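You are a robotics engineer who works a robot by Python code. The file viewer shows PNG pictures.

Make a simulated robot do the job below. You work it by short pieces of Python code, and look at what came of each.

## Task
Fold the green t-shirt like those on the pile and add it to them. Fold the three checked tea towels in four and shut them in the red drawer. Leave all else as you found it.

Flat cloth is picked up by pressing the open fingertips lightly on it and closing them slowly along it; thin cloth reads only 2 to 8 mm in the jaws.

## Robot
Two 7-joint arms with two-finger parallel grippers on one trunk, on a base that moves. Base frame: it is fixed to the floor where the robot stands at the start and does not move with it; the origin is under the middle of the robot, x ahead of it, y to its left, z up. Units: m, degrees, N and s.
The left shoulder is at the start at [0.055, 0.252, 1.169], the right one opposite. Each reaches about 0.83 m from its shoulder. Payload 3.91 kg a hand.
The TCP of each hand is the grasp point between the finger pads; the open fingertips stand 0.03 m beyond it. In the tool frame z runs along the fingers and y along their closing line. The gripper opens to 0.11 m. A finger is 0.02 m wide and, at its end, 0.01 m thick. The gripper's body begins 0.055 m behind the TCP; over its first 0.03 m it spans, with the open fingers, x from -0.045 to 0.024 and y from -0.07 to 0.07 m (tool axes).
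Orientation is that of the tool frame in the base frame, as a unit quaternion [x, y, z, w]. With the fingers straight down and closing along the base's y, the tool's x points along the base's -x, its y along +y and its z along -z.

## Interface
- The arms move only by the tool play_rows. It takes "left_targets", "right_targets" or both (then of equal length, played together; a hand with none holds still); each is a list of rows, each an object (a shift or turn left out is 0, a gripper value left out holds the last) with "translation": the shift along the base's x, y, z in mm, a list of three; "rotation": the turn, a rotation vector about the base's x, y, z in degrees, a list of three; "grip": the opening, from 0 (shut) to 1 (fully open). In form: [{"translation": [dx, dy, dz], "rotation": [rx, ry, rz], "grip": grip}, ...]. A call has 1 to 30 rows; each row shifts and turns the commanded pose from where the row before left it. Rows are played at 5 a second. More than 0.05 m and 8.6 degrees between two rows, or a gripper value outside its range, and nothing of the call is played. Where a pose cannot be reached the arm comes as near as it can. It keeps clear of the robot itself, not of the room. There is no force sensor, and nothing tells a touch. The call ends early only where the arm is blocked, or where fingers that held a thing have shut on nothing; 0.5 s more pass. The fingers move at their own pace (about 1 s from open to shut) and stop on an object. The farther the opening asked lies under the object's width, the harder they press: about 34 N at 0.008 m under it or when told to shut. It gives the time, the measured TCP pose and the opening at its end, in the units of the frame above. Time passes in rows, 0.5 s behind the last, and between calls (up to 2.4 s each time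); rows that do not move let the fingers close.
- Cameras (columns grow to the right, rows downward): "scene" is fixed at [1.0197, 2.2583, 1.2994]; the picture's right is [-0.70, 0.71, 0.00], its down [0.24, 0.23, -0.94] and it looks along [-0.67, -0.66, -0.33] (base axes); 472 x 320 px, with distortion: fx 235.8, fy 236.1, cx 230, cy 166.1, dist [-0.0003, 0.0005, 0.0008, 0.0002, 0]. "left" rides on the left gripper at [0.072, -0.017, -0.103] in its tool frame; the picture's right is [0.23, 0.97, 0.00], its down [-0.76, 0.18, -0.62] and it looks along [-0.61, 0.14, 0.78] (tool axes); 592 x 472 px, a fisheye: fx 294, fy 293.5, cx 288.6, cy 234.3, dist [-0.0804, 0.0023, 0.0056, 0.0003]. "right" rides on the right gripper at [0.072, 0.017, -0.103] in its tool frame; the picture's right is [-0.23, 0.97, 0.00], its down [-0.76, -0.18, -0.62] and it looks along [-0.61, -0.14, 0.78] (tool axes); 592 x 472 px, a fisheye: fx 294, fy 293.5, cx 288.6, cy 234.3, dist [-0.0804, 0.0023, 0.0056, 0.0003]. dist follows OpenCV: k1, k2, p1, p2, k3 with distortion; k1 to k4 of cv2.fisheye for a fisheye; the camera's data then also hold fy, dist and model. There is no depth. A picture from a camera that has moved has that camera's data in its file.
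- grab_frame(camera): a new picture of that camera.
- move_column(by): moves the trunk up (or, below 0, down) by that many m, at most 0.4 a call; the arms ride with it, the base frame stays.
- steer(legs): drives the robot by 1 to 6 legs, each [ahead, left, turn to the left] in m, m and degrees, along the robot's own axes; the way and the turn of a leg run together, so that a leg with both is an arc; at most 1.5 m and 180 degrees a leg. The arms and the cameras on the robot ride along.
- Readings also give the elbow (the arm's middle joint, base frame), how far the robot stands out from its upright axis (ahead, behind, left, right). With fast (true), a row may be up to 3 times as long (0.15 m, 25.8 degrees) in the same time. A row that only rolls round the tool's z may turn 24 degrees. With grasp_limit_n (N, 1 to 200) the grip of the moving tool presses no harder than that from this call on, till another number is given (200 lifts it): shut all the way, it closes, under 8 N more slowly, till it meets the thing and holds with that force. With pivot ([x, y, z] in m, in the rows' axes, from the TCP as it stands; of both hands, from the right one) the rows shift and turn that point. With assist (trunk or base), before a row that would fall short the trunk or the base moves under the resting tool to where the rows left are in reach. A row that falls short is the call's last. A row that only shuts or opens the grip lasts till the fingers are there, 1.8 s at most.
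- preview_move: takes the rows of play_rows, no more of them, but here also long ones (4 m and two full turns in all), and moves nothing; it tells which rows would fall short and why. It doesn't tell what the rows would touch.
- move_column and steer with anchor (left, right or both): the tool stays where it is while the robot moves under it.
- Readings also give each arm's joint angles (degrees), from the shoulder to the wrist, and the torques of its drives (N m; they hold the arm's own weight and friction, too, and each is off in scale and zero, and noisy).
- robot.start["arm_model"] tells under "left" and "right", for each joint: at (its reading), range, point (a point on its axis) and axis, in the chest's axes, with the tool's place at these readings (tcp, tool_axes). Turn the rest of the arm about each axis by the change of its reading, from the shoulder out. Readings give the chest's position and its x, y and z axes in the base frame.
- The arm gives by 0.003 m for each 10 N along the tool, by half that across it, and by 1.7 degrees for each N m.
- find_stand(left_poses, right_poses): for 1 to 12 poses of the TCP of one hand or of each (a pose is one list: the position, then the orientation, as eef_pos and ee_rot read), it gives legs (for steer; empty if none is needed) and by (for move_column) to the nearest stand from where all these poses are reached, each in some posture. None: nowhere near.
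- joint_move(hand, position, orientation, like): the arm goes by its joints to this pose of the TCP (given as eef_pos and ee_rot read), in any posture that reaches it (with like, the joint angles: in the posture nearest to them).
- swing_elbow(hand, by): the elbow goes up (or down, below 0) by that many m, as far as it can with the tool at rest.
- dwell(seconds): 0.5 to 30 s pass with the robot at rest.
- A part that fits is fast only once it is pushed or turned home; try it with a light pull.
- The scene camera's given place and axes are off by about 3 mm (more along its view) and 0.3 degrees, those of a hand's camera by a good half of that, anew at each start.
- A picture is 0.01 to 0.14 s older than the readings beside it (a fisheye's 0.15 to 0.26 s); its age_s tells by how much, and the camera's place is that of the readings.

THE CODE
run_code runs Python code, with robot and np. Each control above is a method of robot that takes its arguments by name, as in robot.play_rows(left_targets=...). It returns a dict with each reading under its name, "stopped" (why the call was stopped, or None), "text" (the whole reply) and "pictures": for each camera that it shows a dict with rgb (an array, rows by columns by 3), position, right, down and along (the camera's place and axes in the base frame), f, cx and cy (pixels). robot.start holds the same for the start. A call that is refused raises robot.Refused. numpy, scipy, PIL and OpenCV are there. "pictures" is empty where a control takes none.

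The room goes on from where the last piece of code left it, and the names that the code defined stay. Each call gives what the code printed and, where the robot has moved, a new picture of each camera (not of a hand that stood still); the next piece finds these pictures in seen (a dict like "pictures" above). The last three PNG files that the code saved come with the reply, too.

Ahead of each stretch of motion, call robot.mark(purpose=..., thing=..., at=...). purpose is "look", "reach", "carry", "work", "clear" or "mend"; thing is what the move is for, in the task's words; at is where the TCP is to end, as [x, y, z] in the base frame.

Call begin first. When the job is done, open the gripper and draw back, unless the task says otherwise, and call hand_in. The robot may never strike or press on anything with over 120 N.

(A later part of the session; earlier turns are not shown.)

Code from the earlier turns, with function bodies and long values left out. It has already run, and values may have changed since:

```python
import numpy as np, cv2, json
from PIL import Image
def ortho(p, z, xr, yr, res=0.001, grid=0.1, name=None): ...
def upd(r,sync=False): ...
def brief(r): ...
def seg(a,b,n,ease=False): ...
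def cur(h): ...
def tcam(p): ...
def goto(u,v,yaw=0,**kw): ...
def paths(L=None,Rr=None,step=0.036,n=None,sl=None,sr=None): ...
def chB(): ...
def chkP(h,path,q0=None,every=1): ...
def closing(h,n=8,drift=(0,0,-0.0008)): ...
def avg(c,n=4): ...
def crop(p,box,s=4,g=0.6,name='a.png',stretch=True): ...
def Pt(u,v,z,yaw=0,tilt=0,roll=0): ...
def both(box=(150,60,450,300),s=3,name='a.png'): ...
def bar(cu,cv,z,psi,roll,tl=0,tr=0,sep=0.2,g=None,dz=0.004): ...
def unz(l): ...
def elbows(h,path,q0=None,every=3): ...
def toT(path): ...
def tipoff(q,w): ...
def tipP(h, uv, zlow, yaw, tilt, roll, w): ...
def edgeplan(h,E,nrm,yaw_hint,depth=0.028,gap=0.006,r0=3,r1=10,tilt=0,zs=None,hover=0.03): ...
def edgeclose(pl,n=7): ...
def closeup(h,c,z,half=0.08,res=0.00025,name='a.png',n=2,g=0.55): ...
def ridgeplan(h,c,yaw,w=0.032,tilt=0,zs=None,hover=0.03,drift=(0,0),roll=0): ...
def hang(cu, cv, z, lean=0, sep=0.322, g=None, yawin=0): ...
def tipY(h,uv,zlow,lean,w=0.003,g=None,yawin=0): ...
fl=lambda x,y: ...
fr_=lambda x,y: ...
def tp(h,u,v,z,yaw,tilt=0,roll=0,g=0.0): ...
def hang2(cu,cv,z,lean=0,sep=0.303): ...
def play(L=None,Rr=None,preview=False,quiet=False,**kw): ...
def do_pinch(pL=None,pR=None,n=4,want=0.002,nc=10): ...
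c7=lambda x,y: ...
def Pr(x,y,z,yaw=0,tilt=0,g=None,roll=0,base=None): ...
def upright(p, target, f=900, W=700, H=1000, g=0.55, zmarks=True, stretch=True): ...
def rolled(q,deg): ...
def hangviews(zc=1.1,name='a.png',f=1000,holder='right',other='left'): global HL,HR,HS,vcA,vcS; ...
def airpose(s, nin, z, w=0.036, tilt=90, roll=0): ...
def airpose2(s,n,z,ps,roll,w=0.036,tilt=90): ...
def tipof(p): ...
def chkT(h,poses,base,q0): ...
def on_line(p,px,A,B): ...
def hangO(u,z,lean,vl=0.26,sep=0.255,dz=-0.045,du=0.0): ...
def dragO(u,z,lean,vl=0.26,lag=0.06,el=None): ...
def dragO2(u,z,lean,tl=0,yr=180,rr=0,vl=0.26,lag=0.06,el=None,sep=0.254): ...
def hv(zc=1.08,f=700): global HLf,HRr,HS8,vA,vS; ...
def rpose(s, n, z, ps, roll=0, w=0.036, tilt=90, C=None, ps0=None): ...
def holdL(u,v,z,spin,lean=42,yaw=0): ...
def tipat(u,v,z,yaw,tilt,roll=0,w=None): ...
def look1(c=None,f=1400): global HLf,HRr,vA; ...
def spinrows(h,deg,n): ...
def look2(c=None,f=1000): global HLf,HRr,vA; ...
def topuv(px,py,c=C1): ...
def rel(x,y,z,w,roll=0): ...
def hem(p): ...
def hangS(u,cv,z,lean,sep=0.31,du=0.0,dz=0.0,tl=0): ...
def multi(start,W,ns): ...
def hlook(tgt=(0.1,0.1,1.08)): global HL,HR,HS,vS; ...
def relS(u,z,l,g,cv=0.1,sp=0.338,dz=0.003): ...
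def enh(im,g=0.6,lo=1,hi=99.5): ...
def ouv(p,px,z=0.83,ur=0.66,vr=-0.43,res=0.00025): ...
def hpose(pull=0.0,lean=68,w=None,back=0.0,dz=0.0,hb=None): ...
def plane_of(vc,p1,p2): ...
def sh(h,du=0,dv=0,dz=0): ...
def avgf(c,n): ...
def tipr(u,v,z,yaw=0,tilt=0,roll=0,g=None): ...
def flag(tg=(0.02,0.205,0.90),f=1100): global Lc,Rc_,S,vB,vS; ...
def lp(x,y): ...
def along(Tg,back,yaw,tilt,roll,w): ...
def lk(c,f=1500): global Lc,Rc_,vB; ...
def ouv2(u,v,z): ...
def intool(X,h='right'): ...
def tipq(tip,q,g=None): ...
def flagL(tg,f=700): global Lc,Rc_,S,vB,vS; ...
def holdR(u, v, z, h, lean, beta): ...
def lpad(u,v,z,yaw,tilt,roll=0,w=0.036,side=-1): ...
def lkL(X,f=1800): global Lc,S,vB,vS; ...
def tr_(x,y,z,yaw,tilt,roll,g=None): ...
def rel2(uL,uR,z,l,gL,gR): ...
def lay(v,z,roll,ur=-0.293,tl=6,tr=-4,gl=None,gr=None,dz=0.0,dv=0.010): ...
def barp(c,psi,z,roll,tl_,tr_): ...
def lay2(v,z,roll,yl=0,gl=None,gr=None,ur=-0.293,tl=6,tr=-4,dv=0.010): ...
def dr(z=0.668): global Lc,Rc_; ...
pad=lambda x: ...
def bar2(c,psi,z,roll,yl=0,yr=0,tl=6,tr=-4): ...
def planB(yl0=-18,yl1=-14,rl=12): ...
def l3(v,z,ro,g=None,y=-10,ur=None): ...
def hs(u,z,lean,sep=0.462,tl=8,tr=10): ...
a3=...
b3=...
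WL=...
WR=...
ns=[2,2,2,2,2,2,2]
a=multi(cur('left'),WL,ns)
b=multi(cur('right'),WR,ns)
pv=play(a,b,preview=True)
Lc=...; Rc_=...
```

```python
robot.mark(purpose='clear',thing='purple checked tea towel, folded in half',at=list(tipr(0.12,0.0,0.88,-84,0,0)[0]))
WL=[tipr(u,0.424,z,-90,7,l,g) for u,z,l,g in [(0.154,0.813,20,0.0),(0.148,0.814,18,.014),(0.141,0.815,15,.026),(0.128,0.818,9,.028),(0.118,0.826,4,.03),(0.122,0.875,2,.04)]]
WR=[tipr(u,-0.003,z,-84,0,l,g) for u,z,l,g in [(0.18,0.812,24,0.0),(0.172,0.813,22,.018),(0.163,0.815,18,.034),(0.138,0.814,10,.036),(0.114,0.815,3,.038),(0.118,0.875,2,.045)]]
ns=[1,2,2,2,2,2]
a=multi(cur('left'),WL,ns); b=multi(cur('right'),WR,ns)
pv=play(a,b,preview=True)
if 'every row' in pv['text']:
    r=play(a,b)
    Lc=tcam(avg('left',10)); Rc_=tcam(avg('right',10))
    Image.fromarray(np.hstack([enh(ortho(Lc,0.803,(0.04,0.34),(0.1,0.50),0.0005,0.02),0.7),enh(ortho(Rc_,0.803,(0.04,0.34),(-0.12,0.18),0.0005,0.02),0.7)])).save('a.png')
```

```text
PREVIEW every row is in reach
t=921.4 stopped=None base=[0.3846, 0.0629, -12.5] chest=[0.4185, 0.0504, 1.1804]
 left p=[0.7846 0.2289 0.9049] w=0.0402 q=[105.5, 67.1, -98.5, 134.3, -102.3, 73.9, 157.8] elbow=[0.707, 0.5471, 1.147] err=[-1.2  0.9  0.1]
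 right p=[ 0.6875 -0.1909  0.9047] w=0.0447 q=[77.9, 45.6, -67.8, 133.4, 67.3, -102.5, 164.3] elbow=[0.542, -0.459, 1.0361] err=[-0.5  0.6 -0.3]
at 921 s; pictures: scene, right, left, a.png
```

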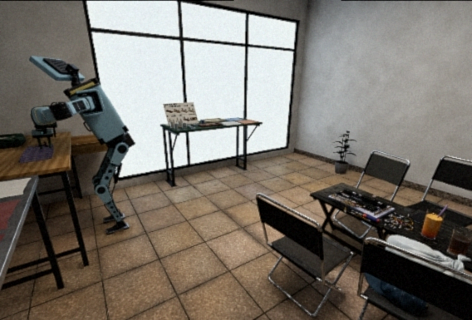

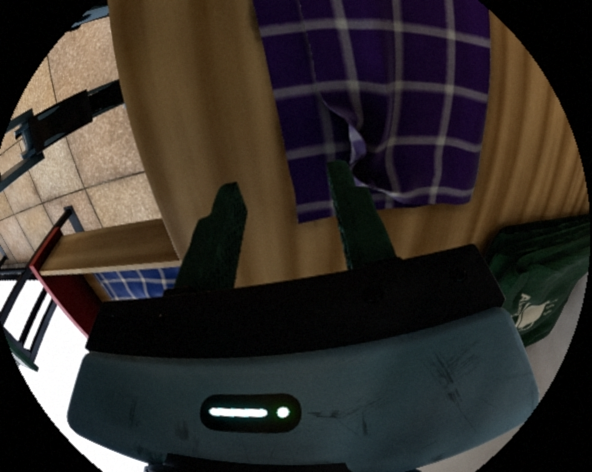

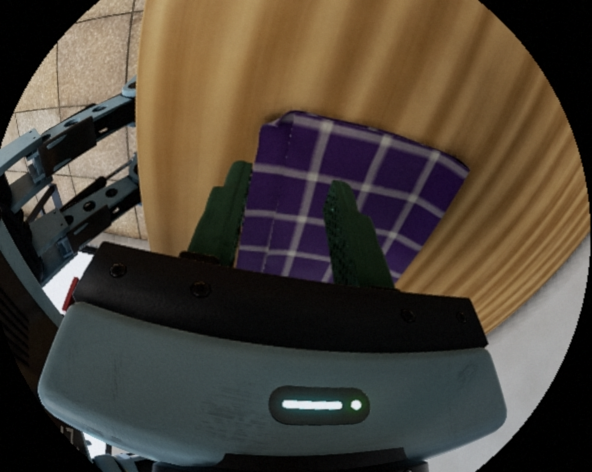

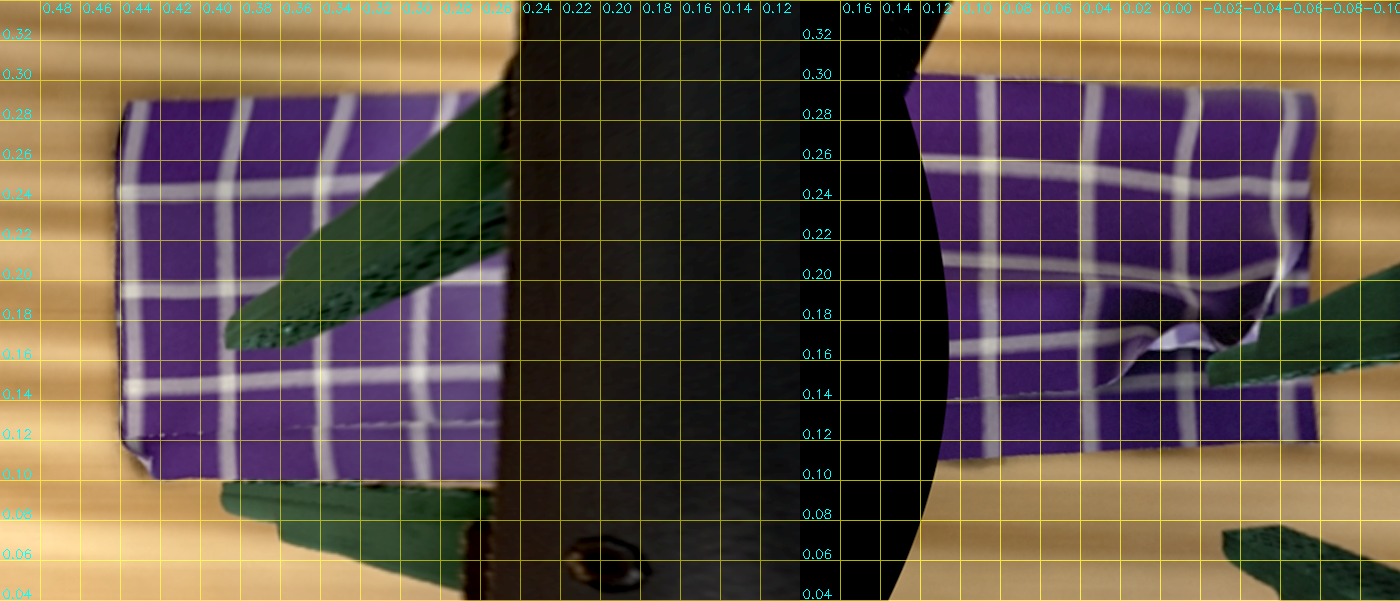

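```python
Rc_=tcam(avg('right',30)); K2=dict(Rc_)
r_,vK2=upright(Rc_,[0.18,-0.025,0.81],f=2000,W=1200,H=900,g=0.5,zmarks=False)
Image.fromarray(r_).save('a.png'); print(Rc_['position'])
S=tcam(avg('scene',30)); s_,vS=upright(S,[0.18,0.0,0.83],f=7000,W=900,H=600,g=0.6); Image.fromarray(s_).save('b.png')
```

```text
[0.1218 0.0715 1.0086]
at 921 s; pictures: a.png, b.png
```

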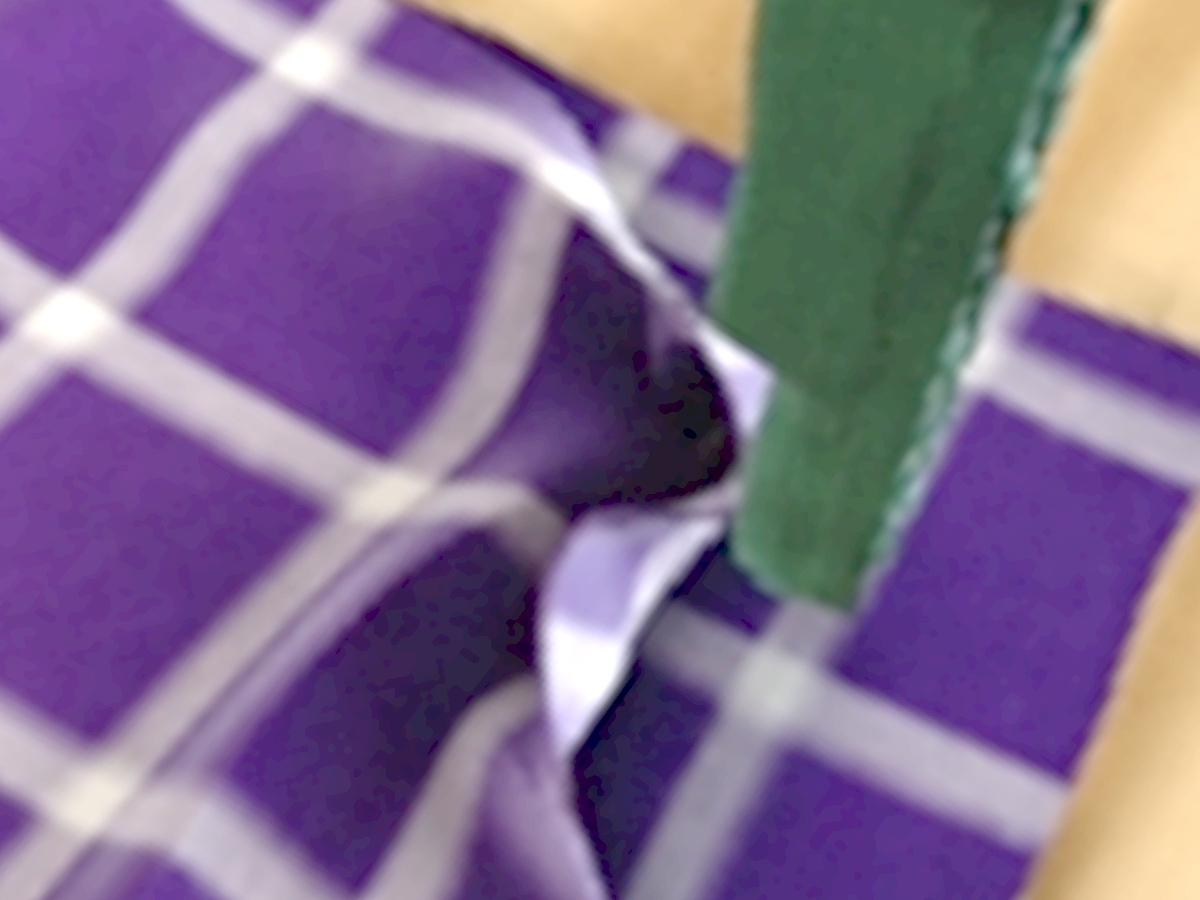

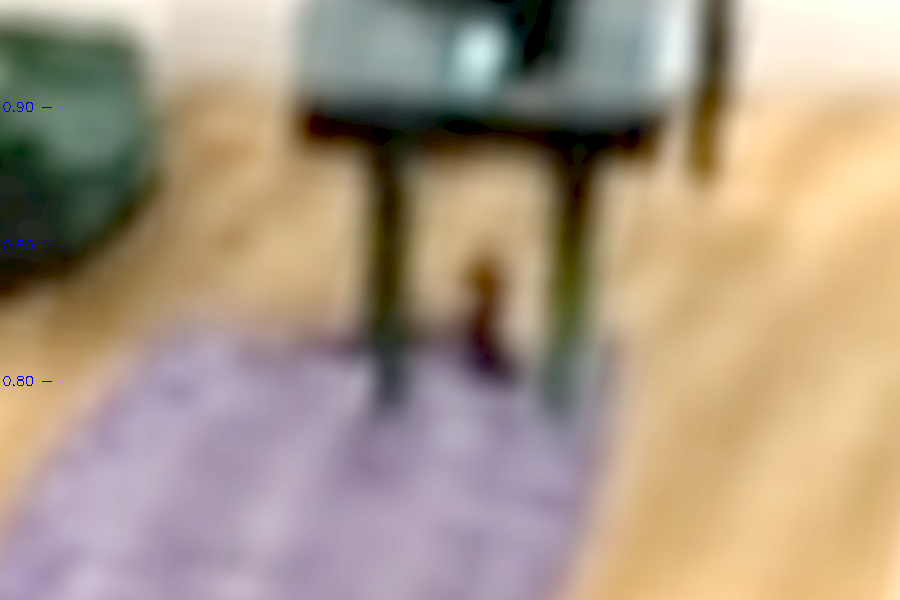

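```python
robot.mark(purpose='work',thing='purple checked tea towel: smooth its raised corner',at=list(tipr(0.12,-0.058,0.812,-75,0,0)[0]))
WR=[tipr(0.175,0.012,0.872,-80,0,3,0.01),tipr(0.201,0.016,0.85,-75,0,4,0.0),tipr(0.199,0.012,0.818,-72,0,4,0.0),tipr(0.168,-0.012,0.813,-70,0,3,0.0),tipr(0.14,-0.042,0.811,-68,0,2,0.0),tipr(0.122,-0.058,0.813,-66,0,0,0.0),tipr(0.118,-0.04,0.86,-55,0,0,0.015),tipr(0.125,-0.01,0.885,-40,0,0,0.035)]
b=multi(cur('right'),WR,[2,2,2,3,3,2,2,2])
pv=play(None,b,preview=True)
if 'every row' in pv['text']:
    r=play(None,b)
    Rc_=tcam(avg('right',12))
    Image.fromarray(enh(ortho(Rc_,0.803,(0.04,0.34),(-0.12,0.20),0.0004,0.02),0.7)).save('a.png')
```

```text
PREVIEW every row is in reach
t=925.5 stopped=None base=[0.3846, 0.0629, -12.5] chest=[0.4184, 0.0505, 1.1806]
 left p=[0.7846 0.2288 0.9047] w=0.0402 q=[107.3, 66.9, -100.6, 134.2, -102.2, 73.1, 158.0] elbow=[0.7079, 0.5462, 1.152] err=[-1.2  0.8 -0.1]
 right p=[ 0.6938 -0.1999  0.9144] w=0.0345 q=[83.7, 47.5, -71.3, 131.4, 72.7, -99.8, 119.5] elbow=[0.546, -0.4679, 1.061] err=[-0.5  0.1 -0.6]
at 925 s; pictures: scene, right, a.png
```

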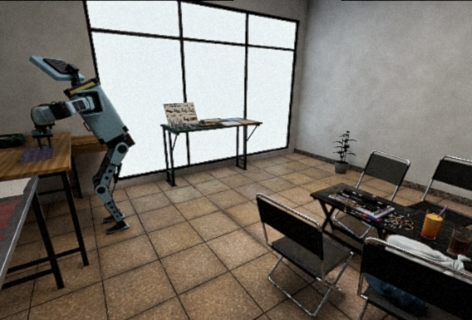

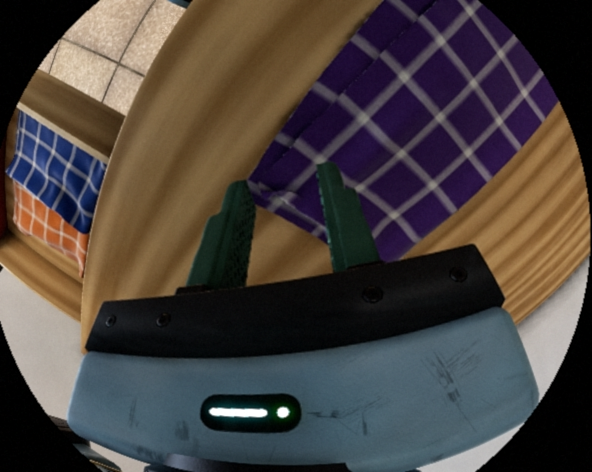

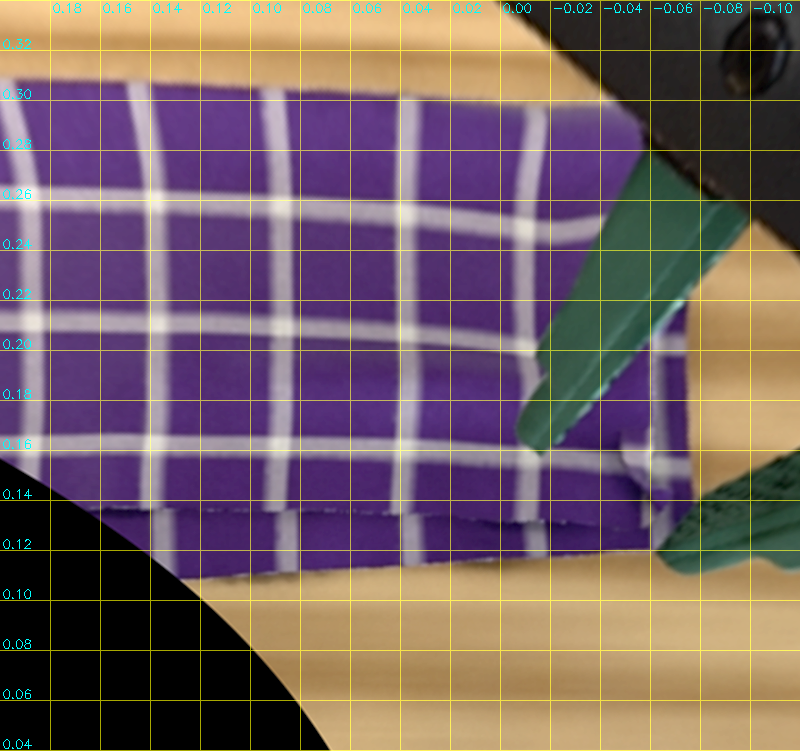

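```python
robot.mark(purpose='reach',thing='purple checked tea towel, its middle line',at=list(tipr(0.281,0.183,0.80,0,0,0)[0]))
r=play(seg(cur('left'),tipr(0.17,0.40,0.93,-90,7,4,0.055),3),None,quiet=True)
tg=tipr(0.285,0.22,0.915,0,0,0)
try:
    r=robot.joint_move(hand='left',position=[float(x) for x in tg[0]],orientation=[float(x) for x in tg[1].as_quat()],like=[110,15,-95,75,86,-85,65]); upd(r,True); brief(r)
except Exception as e: print('ERR',e)
print(tipof(cur('left')))
```

```text
t=931.7 stopped=None base=[0.3846, 0.0629, -12.5] chest=[0.4185, 0.0505, 1.1805]
 left p=[ 0.9003 -0.0101  0.9447] w=0.0552 q=[108.5, 17.1, -90.1, 85.8, 85.8, -88.1, 68.8] elbow=[0.824, 0.289, 1.147] err=[0. 0. 0.]
 right p=[ 0.6937 -0.1997  0.9142] w=0.0345 q=[83.7, 47.5, -71.3, 131.4, 72.6, -99.8, 119.5] elbow=[0.5459, -0.4681, 1.06] err=[0. 0. 0.]
[0.2846 0.2202 0.9147]
at 932 s; pictures: scene, left
```

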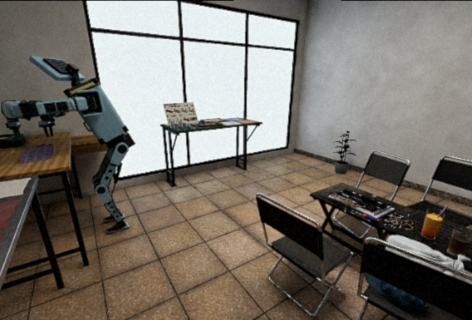

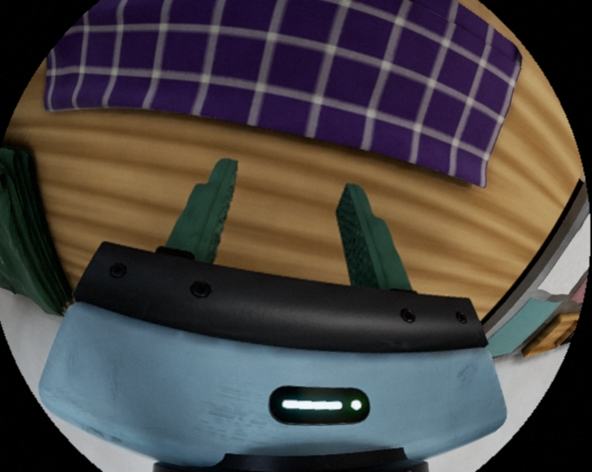

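```python
Lc=tcam(avg('left',12)); Image.fromarray(enh(ortho(Lc,0.803,(0.08,0.36),(-0.10,0.47),0.0004,0.02),0.7)).save('a.png')
for tl in (0,-3,-6):
    pL=ridgeplan('left',(0.279,0.184),0,w=0.064,tilt=tl,hover=0.03); pR=ridgeplan('right',(0.1145,0.184),0,w=0.052,tilt=-1,hover=0.03)
    a,b=paths([pL['hover']],[tipr(0.112,0.09,0.875,-20,0,0,0.045),pR['hover']])
    a2=multi(a[-1],[pL['down'],tipr(0.279,0.184,1.09,0,tl,0,0.0)],[1,7]); b2=multi(b[-1],[pR['down'],tipr(0.1145,0.184,1.09,0,-1,0,0.0)],[1,7])
    pv=play(a+a2,b+b2,preview=True); print(tl,len(a))
```

```text
PREVIEW every row is in reach
0 7
PREVIEW every row is in reach
-3 7
PREVIEW every row is in reach
-6 7
at 932 s; pictures: scene, a.png
```

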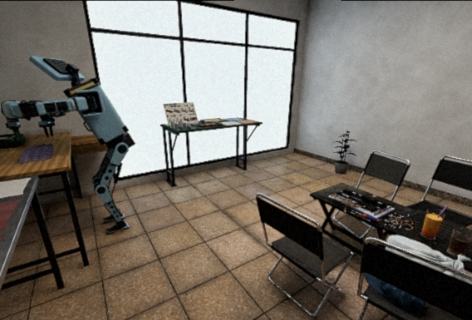

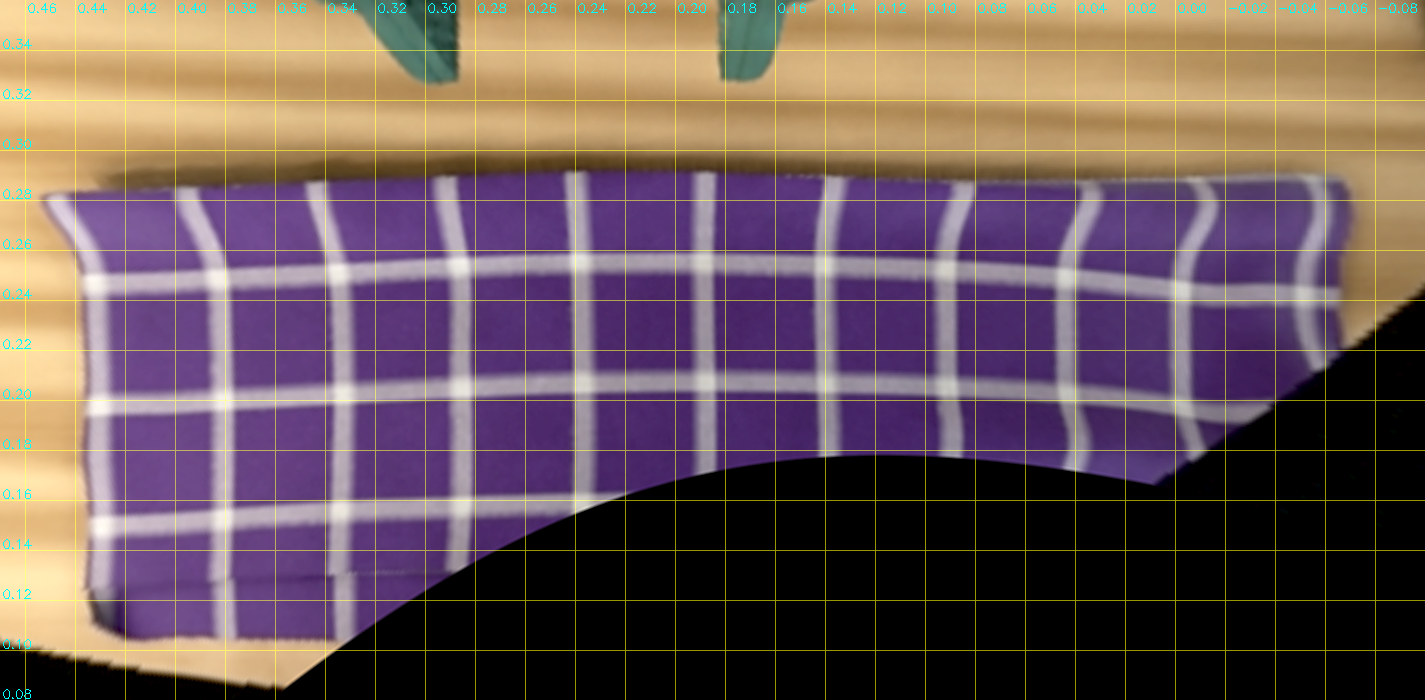

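```python
for tl in (0,-2,-4,-6):
    pL=ridgeplan('left',(0.2675,0.185),0,w=0.064,tilt=tl,hover=0.032); pR=ridgeplan('right',(0.113,0.183),0,w=0.052,tilt=-1,hover=0.028)
    a,b=paths([pL['hover']],[tipr(0.108,0.09,0.875,-20,0,0,0.045),pR['hover']])
    a2=multi(a[-1],[pL['down'],tipr(0.2675,0.185,1.09,0,tl,0,0.0)],[1,7]); b2=multi(b[-1],[pR['down'],tipr(0.113,0.183,1.09,0,-1,0,0.0)],[1,7])
    pv=play(a+a2,b+b2,preview=True); print(tl,len(a))
    if 'every row' in pv['text']: break
if 'every row' in pv['text']:
    r=play(a,b)
    Lc=tcam(avg('left',10)); Rc_=tcam(avg('right',10))
    Image.fromarray(np.vstack([enh(ortho(Lc,0.805,(0.22,0.33),(0.06,0.31),0.0002,0.02),0.7),enh(ortho(Rc_,0.802,(0.07,0.17),(0.06,0.31),0.0002,0.02),0.7)])).save('a.png')
```

```text
PREVIEW every row is in reach
0 7
t=934.0 stopped=None base=[0.3846, 0.0629, -12.5] chest=[0.4189, 0.0503, 1.1796]
 left p=[ 0.8765 -0.0411  0.8614] w=0.0651 q=[101.0, 11.4, -94.0, 81.7, 79.2, -82.0, 71.3] elbow=[0.8159, 0.2581, 1.1001] err=[ 0.6 -0.3  0.9]
 right p=[ 0.7253 -0.0093  0.8604] w=0.0504 q=[87.3, 13.3, -86.4, 110.8, 66.5, -96.3, 95.4] elbow=[0.663, -0.311, 1.029] err=[ 0.1 -0.1  0.2]
at 934 s; pictures: scene, right, left, a.png
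```

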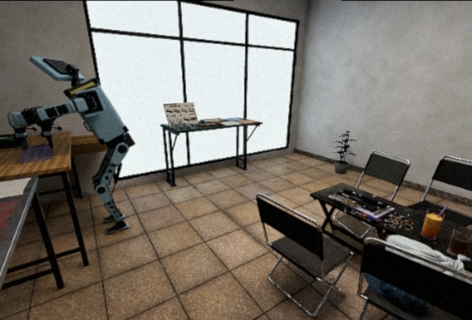

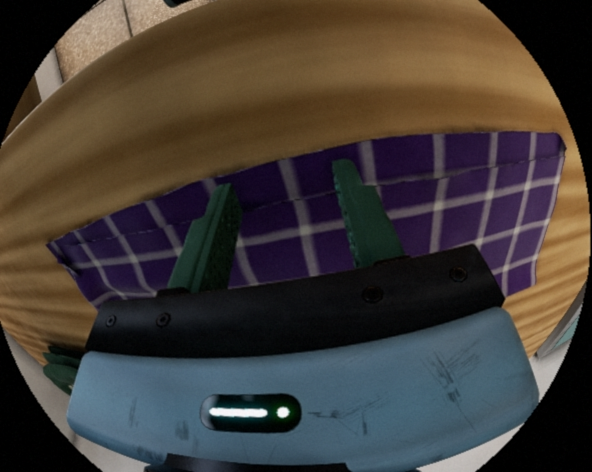

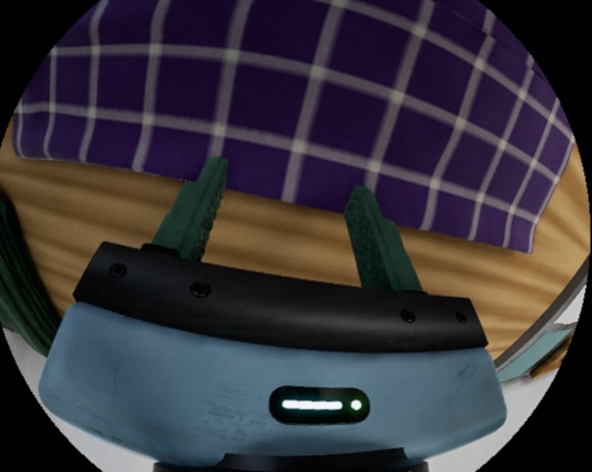

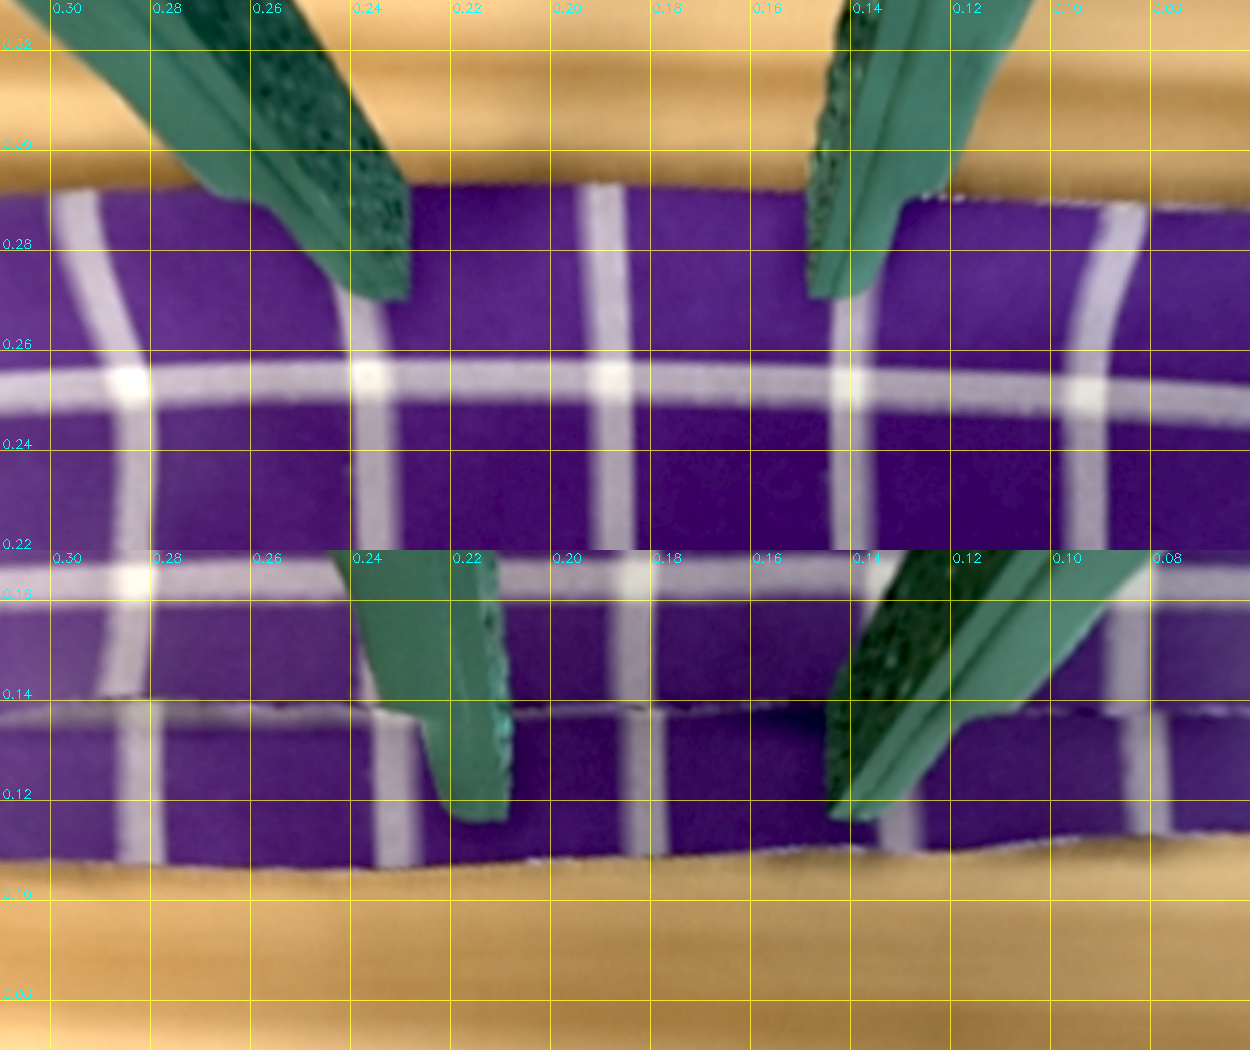

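```python
ok=False
for tl in (0,-2,-4):
    pL=ridgeplan('left',(0.2665,0.184),1,w=0.064,tilt=tl,hover=0.032); pR=ridgeplan('right',(0.1155,0.1775),1,w=0.052,tilt=-1,hover=0.028)
    pv=play([pL['down'],tipr(0.2645,0.184,0.84,1,tl,0,0.0)],[pR['down'],tipr(0.1165,0.1775,0.84,1,-1,0,0.0)],preview=True)
    if 'every row' in pv['text']: ok=True; break
if ok:
    r=do_pinch(pL,pR,n=3,want=0.002,nc=11)
    if r['left_width']>0.0012 and r['right_width']>0.0012:
        robot.mark(purpose='work',thing='purple checked tea towel: lift by its middle line for the second fold',at=list(sh('right',0,0,0.28)[0]))
        Lw=[tipr(0.2655,0.184,0.812,1,tl,0),tipr(0.265,0.184,0.847,1,tl,0)]
        Rw=[tipr(0.116,0.1775,0.813,1,-1,0),tipr(0.1165,0.1775,0.847,1,-1,0)]
        r=play(multi(cur('left'),Lw,[2,3]),multi(cur('right'),Rw,[2,3]))
    Lc=tcam(avg('left',8)); Rc_=tcam(avg('right',8))
    Image.fromarray(np.hstack([crop(Lc,(100,0,500,300),s=2,name=None),crop(Rc_,(90,60,490,360),s=2,name=None)])).save('a.png')
```

```text
PREVIEW every row is in reach
{'left': (0.828, np.float64(2.5)), 'right': (0.832, np.float64(2.8))}
t=940.0 stopped=None base=[0.3846, 0.0629, -12.5] chest=[0.4181, 0.0504, 1.1798]
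 left p=[ 0.8742 -0.0425  0.828 ] w=0.0111 q=[98.3, 10.4, -96.1, 79.3, 77.0, -78.8, 71.8] elbow=[0.8109, 0.2531, 1.084] err=[-0.5 -0.9  2.5]
 right p=[ 0.7269 -0.0152  0.832 ] w=0.0024 q=[85.0, 14.5, -88.4, 109.1, 63.1, -93.3, 92.3] elbow=[0.6539, -0.3161, 1.017] err=[ 0.4 -0.1  2.8]
t=941.5 stopped=None base=[0.3846, 0.0629, -12.5] chest=[0.4187, 0.0505, 1.1796]
 left p=[ 0.8736 -0.0412  0.8777] w=0.0111 q=[103.0, 11.8, -94.1, 83.6, 80.5, -82.8, 73.7] elbow=[0.8179, 0.2589, 1.1112] err=[0.3 0.  0.7]
 right p=[ 0.7269 -0.0155  0.8773] w=0.0024 q=[89.0, 14.2, -85.2, 112.3, 68.7, -97.2, 94.6] elbow=[0.6652, -0.3169, 1.039] err=[-0.5 -0.2  0.3]
at 941 s; pictures: scene, right, left, a.png
```

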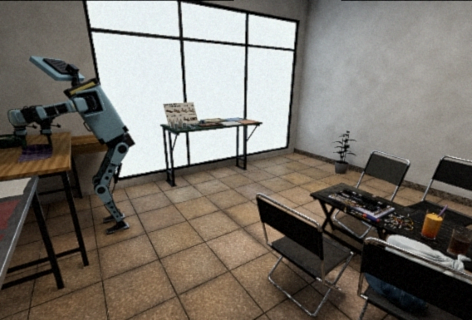

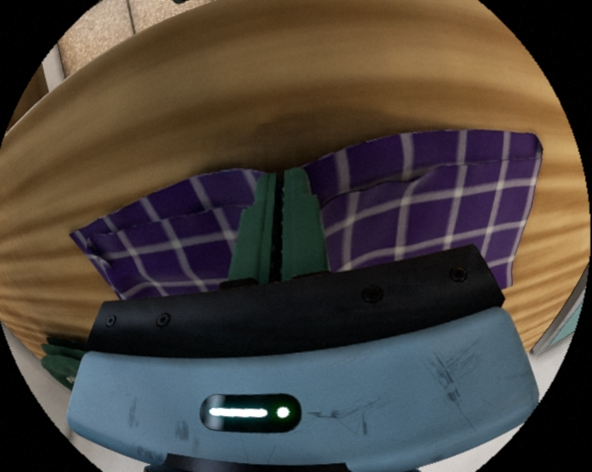

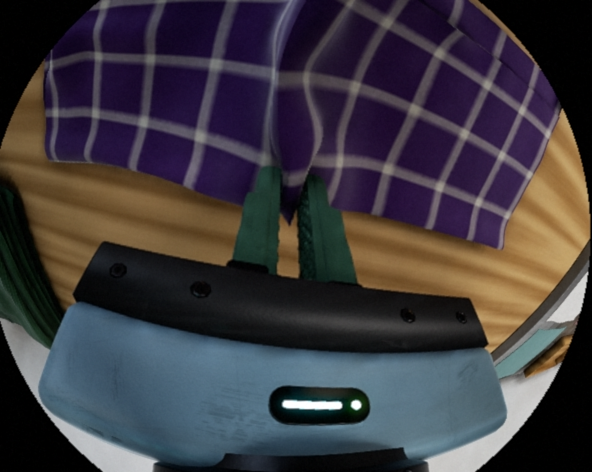

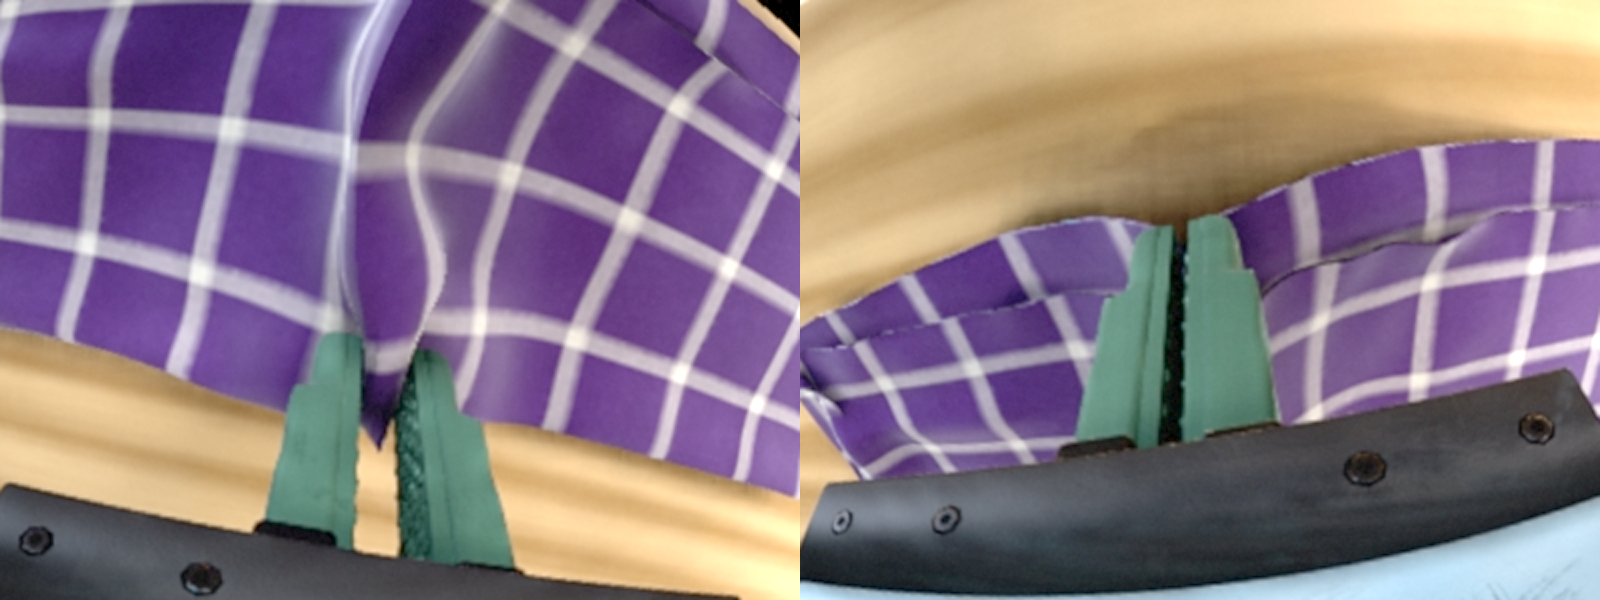

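```python
Lw=[tipr(0.265,0.184,0.92,1,tl,0),tipr(0.265,0.184,1.085,1,tl,0)]
Rw=[tipr(0.1165,0.1775,0.92,1,-1,0),tipr(0.1165,0.1775,1.085,1,-1,0)]
a,b=multi(cur('left'),Lw,[4,9]),multi(cur('right'),Rw,[4,9])
pv=play(a,b,preview=True)
if 'every row' in pv['text']:
    r=play(a,b)
    Lc=tcam(avg('left',8)); Rc_=tcam(avg('right',8)); S=tcam(avg('scene',20))
    Image.fromarray(np.hstack([crop(Lc,(100,0,500,300),s=2,name=None),crop(Rc_,(90,60,490,360),s=2,name=None)])).save('a.png')
    s_,vS=upright(S,[0.2,0.18,0.96],f=4000,W=700,H=800,g=0.6); Image.fromarray(s_).save('b.png')
```

```text
PREVIEW every row is in reach
t=944.6 stopped=None base=[0.3846, 0.0629, -12.5] chest=[0.4186, 0.0505, 1.18]
 left p=[ 0.8728 -0.0416  1.1148] w=0.0111 q=[123.1, 10.7, -80.6, 81.6, 98.1, -102.5, 73.7] elbow=[0.8169, 0.2529, 1.235] err=[-0.5 -0.4 -0.2]
 right p=[ 0.7272 -0.0153  1.1141] w=0.0024 q=[125.0, 13.2, -78.3, 110.1, 107.3, -99.1, 98.4] elbow=[0.6861, -0.3158, 1.2461] err=[-0.2 -0.  -0.9]
at 945 s; pictures: scene, right, left, a.png, b.png
```

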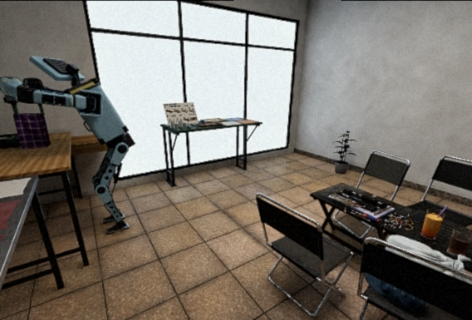

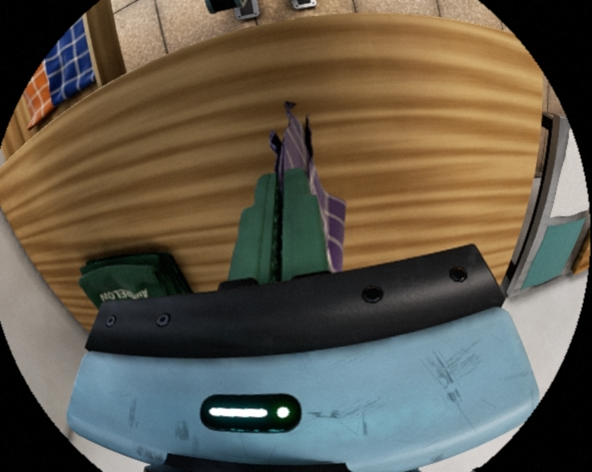

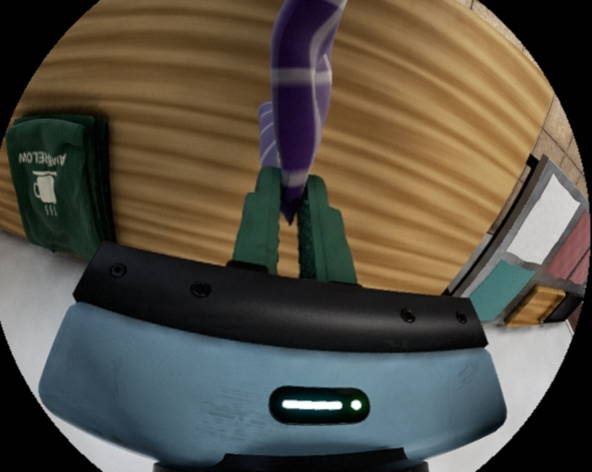

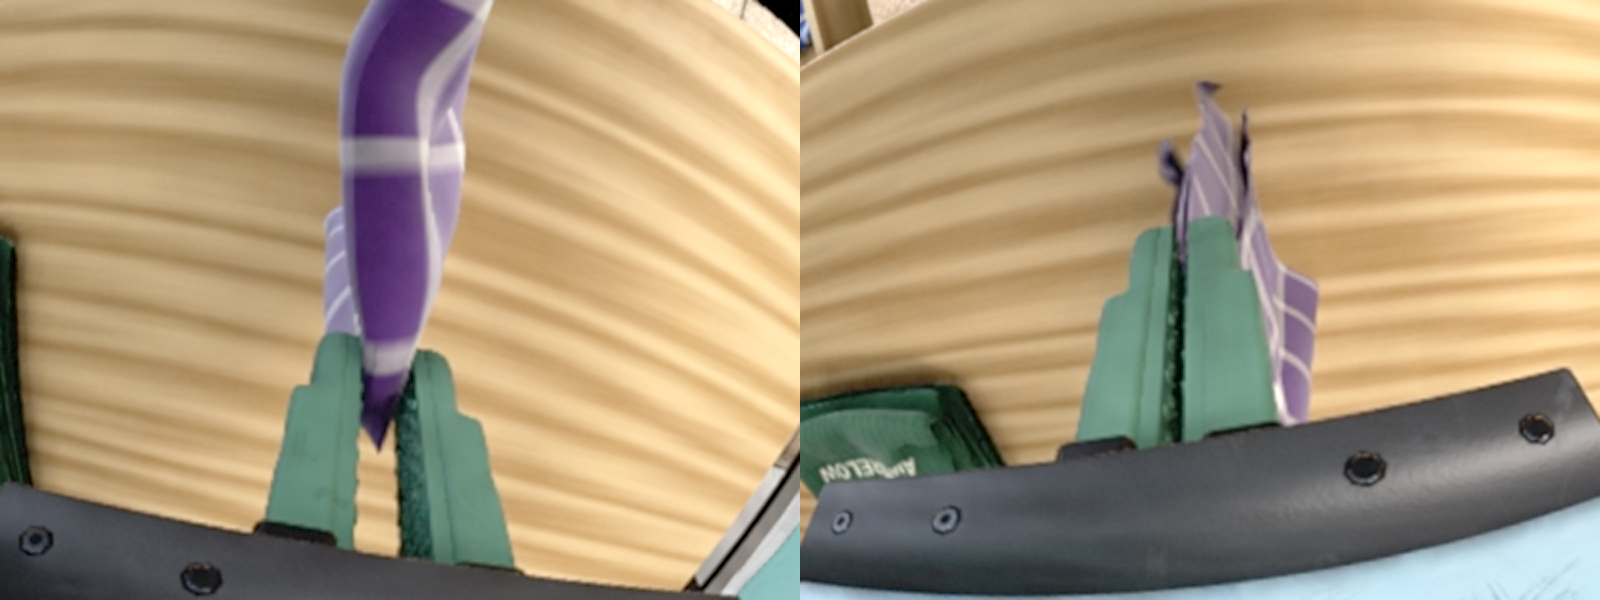

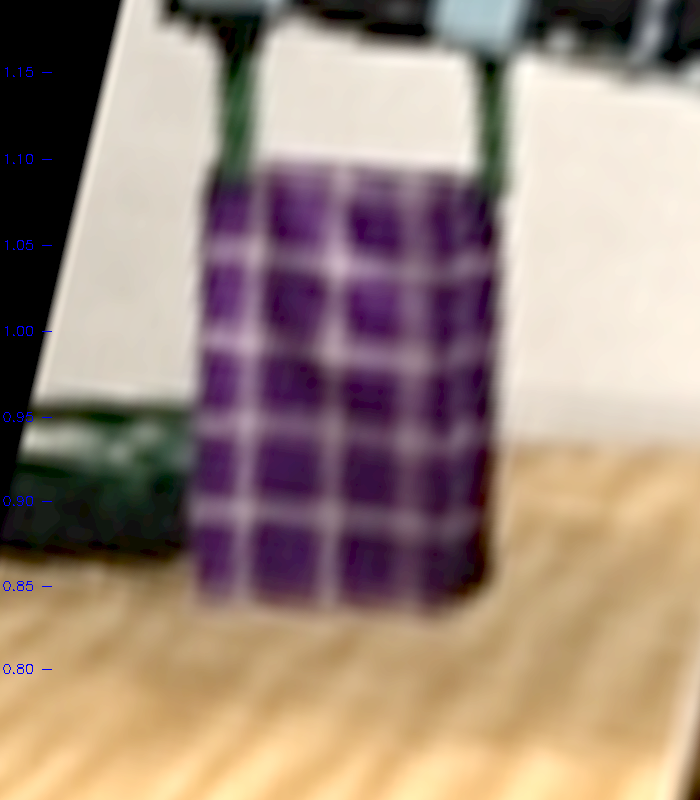

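```python
SEP=float(np.linalg.norm((tipof(cur('left'))-tipof(cur('right')))[:2])); print(SEP)
UR=-0.252; cu=UR+SEP/2
def lp(v,z,ro,yl=-3,g=None,gl=None,yr=-1.5): return tipr(UR+SEP,v,z,yl,0,ro,g if gl is None else gl),tipr(UR,v,z,yr,-1,ro,g)
robot.mark(purpose='carry',thing='purple checked tea towel into the red drawer',at=list(lp(-0.24,0.70,-12)[1][0]))
r=goto(-0.256,0.168,-80)
tl_,tr__=tipof(cur('left')),tipof(cur('right')); print(tl_,tr__)
c0=(tl_+tr__)/2; psi0=np.degrees(np.arctan2(*(tl_-tr__)[1::-1])); print(c0,psi0)
Lc=tcam(avg('left',8)); Rc_=tcam(avg('right',8))
Image.fromarray(np.hstack([enh(ortho(p,0.68,(-0.42,0.06),(-0.64,-0.10),0.0008,0.05),0.7) for p in (Lc,Rc_)])).save('a.png')
def b3(t):
    s=t; psi=psi0*(1-s); c=c0[:2]+(np.array([cu,-0.488])-c0[:2])*s; z=1.085+(0.975-1.085)*s
    return bar2(c,psi,z,-12*s,-1.5-1.5*s,-1.5,0,-1)
ts=np.linspace(0,1,17)[1:]; ts=0.6*ts+0.4*(3*ts**2-2*ts**3)
TT=[b3(t) for t in ts]; a=[w[0] for w in TT]; b=[w[1] for w in TT]
A=[lp(v,z,ro,y) for v,z,ro,y in [(-0.482,0.942,-12,-3),(-0.455,0.926,-11,-3),(-0.41,0.896,-10,-4),(-0.36,0.85,-10,-6),(-0.31,0.795,-10,-8),(-0.27,0.746,-11,-10),(-0.246,0.715,-12,-10)]]
a2=multi(a[-1],[w[0] for w in A],[2]*7); b2=multi(b[-1],[w[1] for w in A],[2]*7)
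pv=play(a+a2,b+b2,preview=True)
```

```text
0.14864218782028196
t=949.2 stopped=None base=[0.3621, 0.0522, -92.0] chest=[0.3601, 0.0157, 1.1803]
 left p=[ 0.3561 -0.4476  1.1148] w=0.0111 q=[123.0, 10.7, -80.6, 81.7, 98.0, -102.5, 73.7] elbow=[0.6348, -0.3371, 1.2349] err=[0. 0. 0.]
 right p=[ 0.3546 -0.2996  1.1139] w=0.0024 q=[124.9, 13.2, -78.3, 110.2, 107.2, -99.1, 98.4] elbow=[0.051, -0.3169, 1.2459] err=[0. 0. 0.]
baseT [ -0.2542   0.1637 -79.4   ]
[-0.151  -0.3255  1.0848] [-0.185  -0.1806  1.0839]
[-0.168  -0.2531  1.0844] -76.8070528899947
PREVIEW every row is in reach
at 950 s; pictures: scene, right, left, a.png
```

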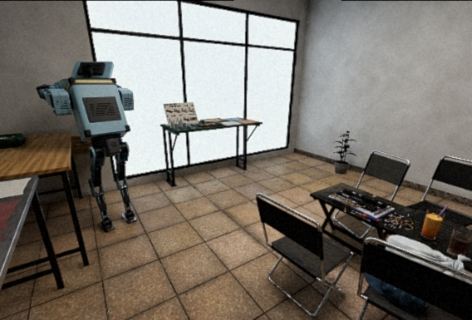

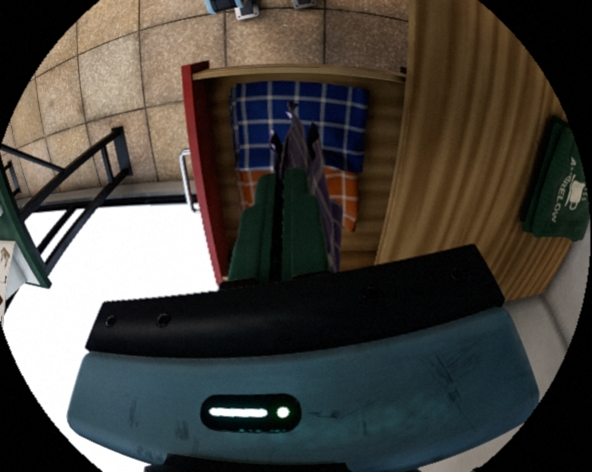

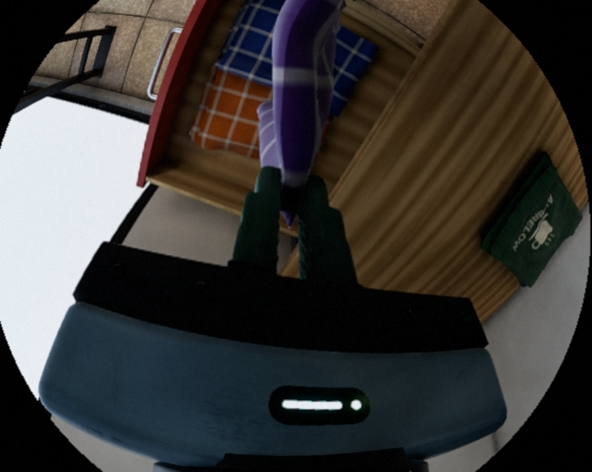

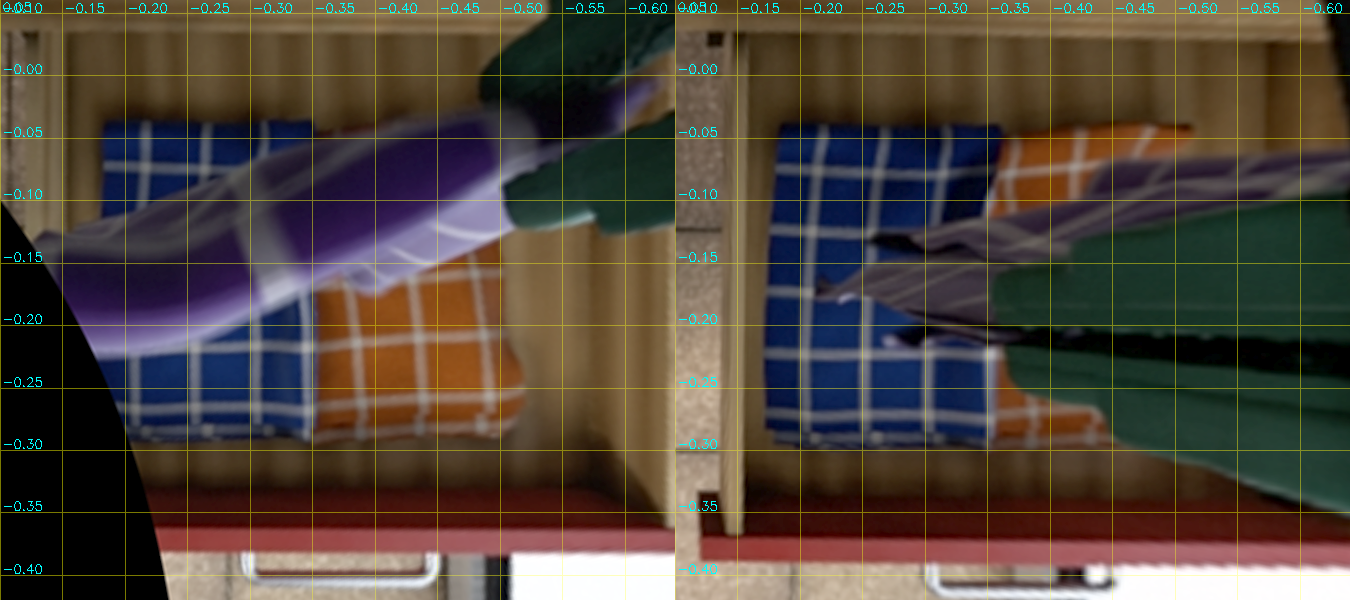

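```python
r=play(a,b)
Lc=tcam(avg('left',8)); Rc_=tcam(avg('right',8))
Image.fromarray(np.hstack([enh(ortho(p,0.70,(-0.38,0.04),(-0.62,-0.14),0.0007,0.05),0.6) for p in (Lc,Rc_)])).save('a.png')
```

```text
t=954.5 stopped=None base=[0.362, 0.0522, -92.0] chest=[0.3595, 0.0159, 1.1804]
 left p=[ 0.3684 -0.611   1.0038] w=0.0111 q=[113.3, 2.2, -86.3, 48.0, 81.3, -82.6, 122.0] elbow=[0.5842, -0.343, 1.1761] err=[-0.5 -0.3 -0.5]
 right p=[ 0.2236 -0.5777  1.0038] w=0.0024 q=[115.4, 18.3, -90.9, 69.7, 80.7, -86.2, -26.1] elbow=[0.022, -0.3179, 1.185] err=[-0.5  0.7 -0.5]
at 955 s; pictures: scene, right, left, a.png
```

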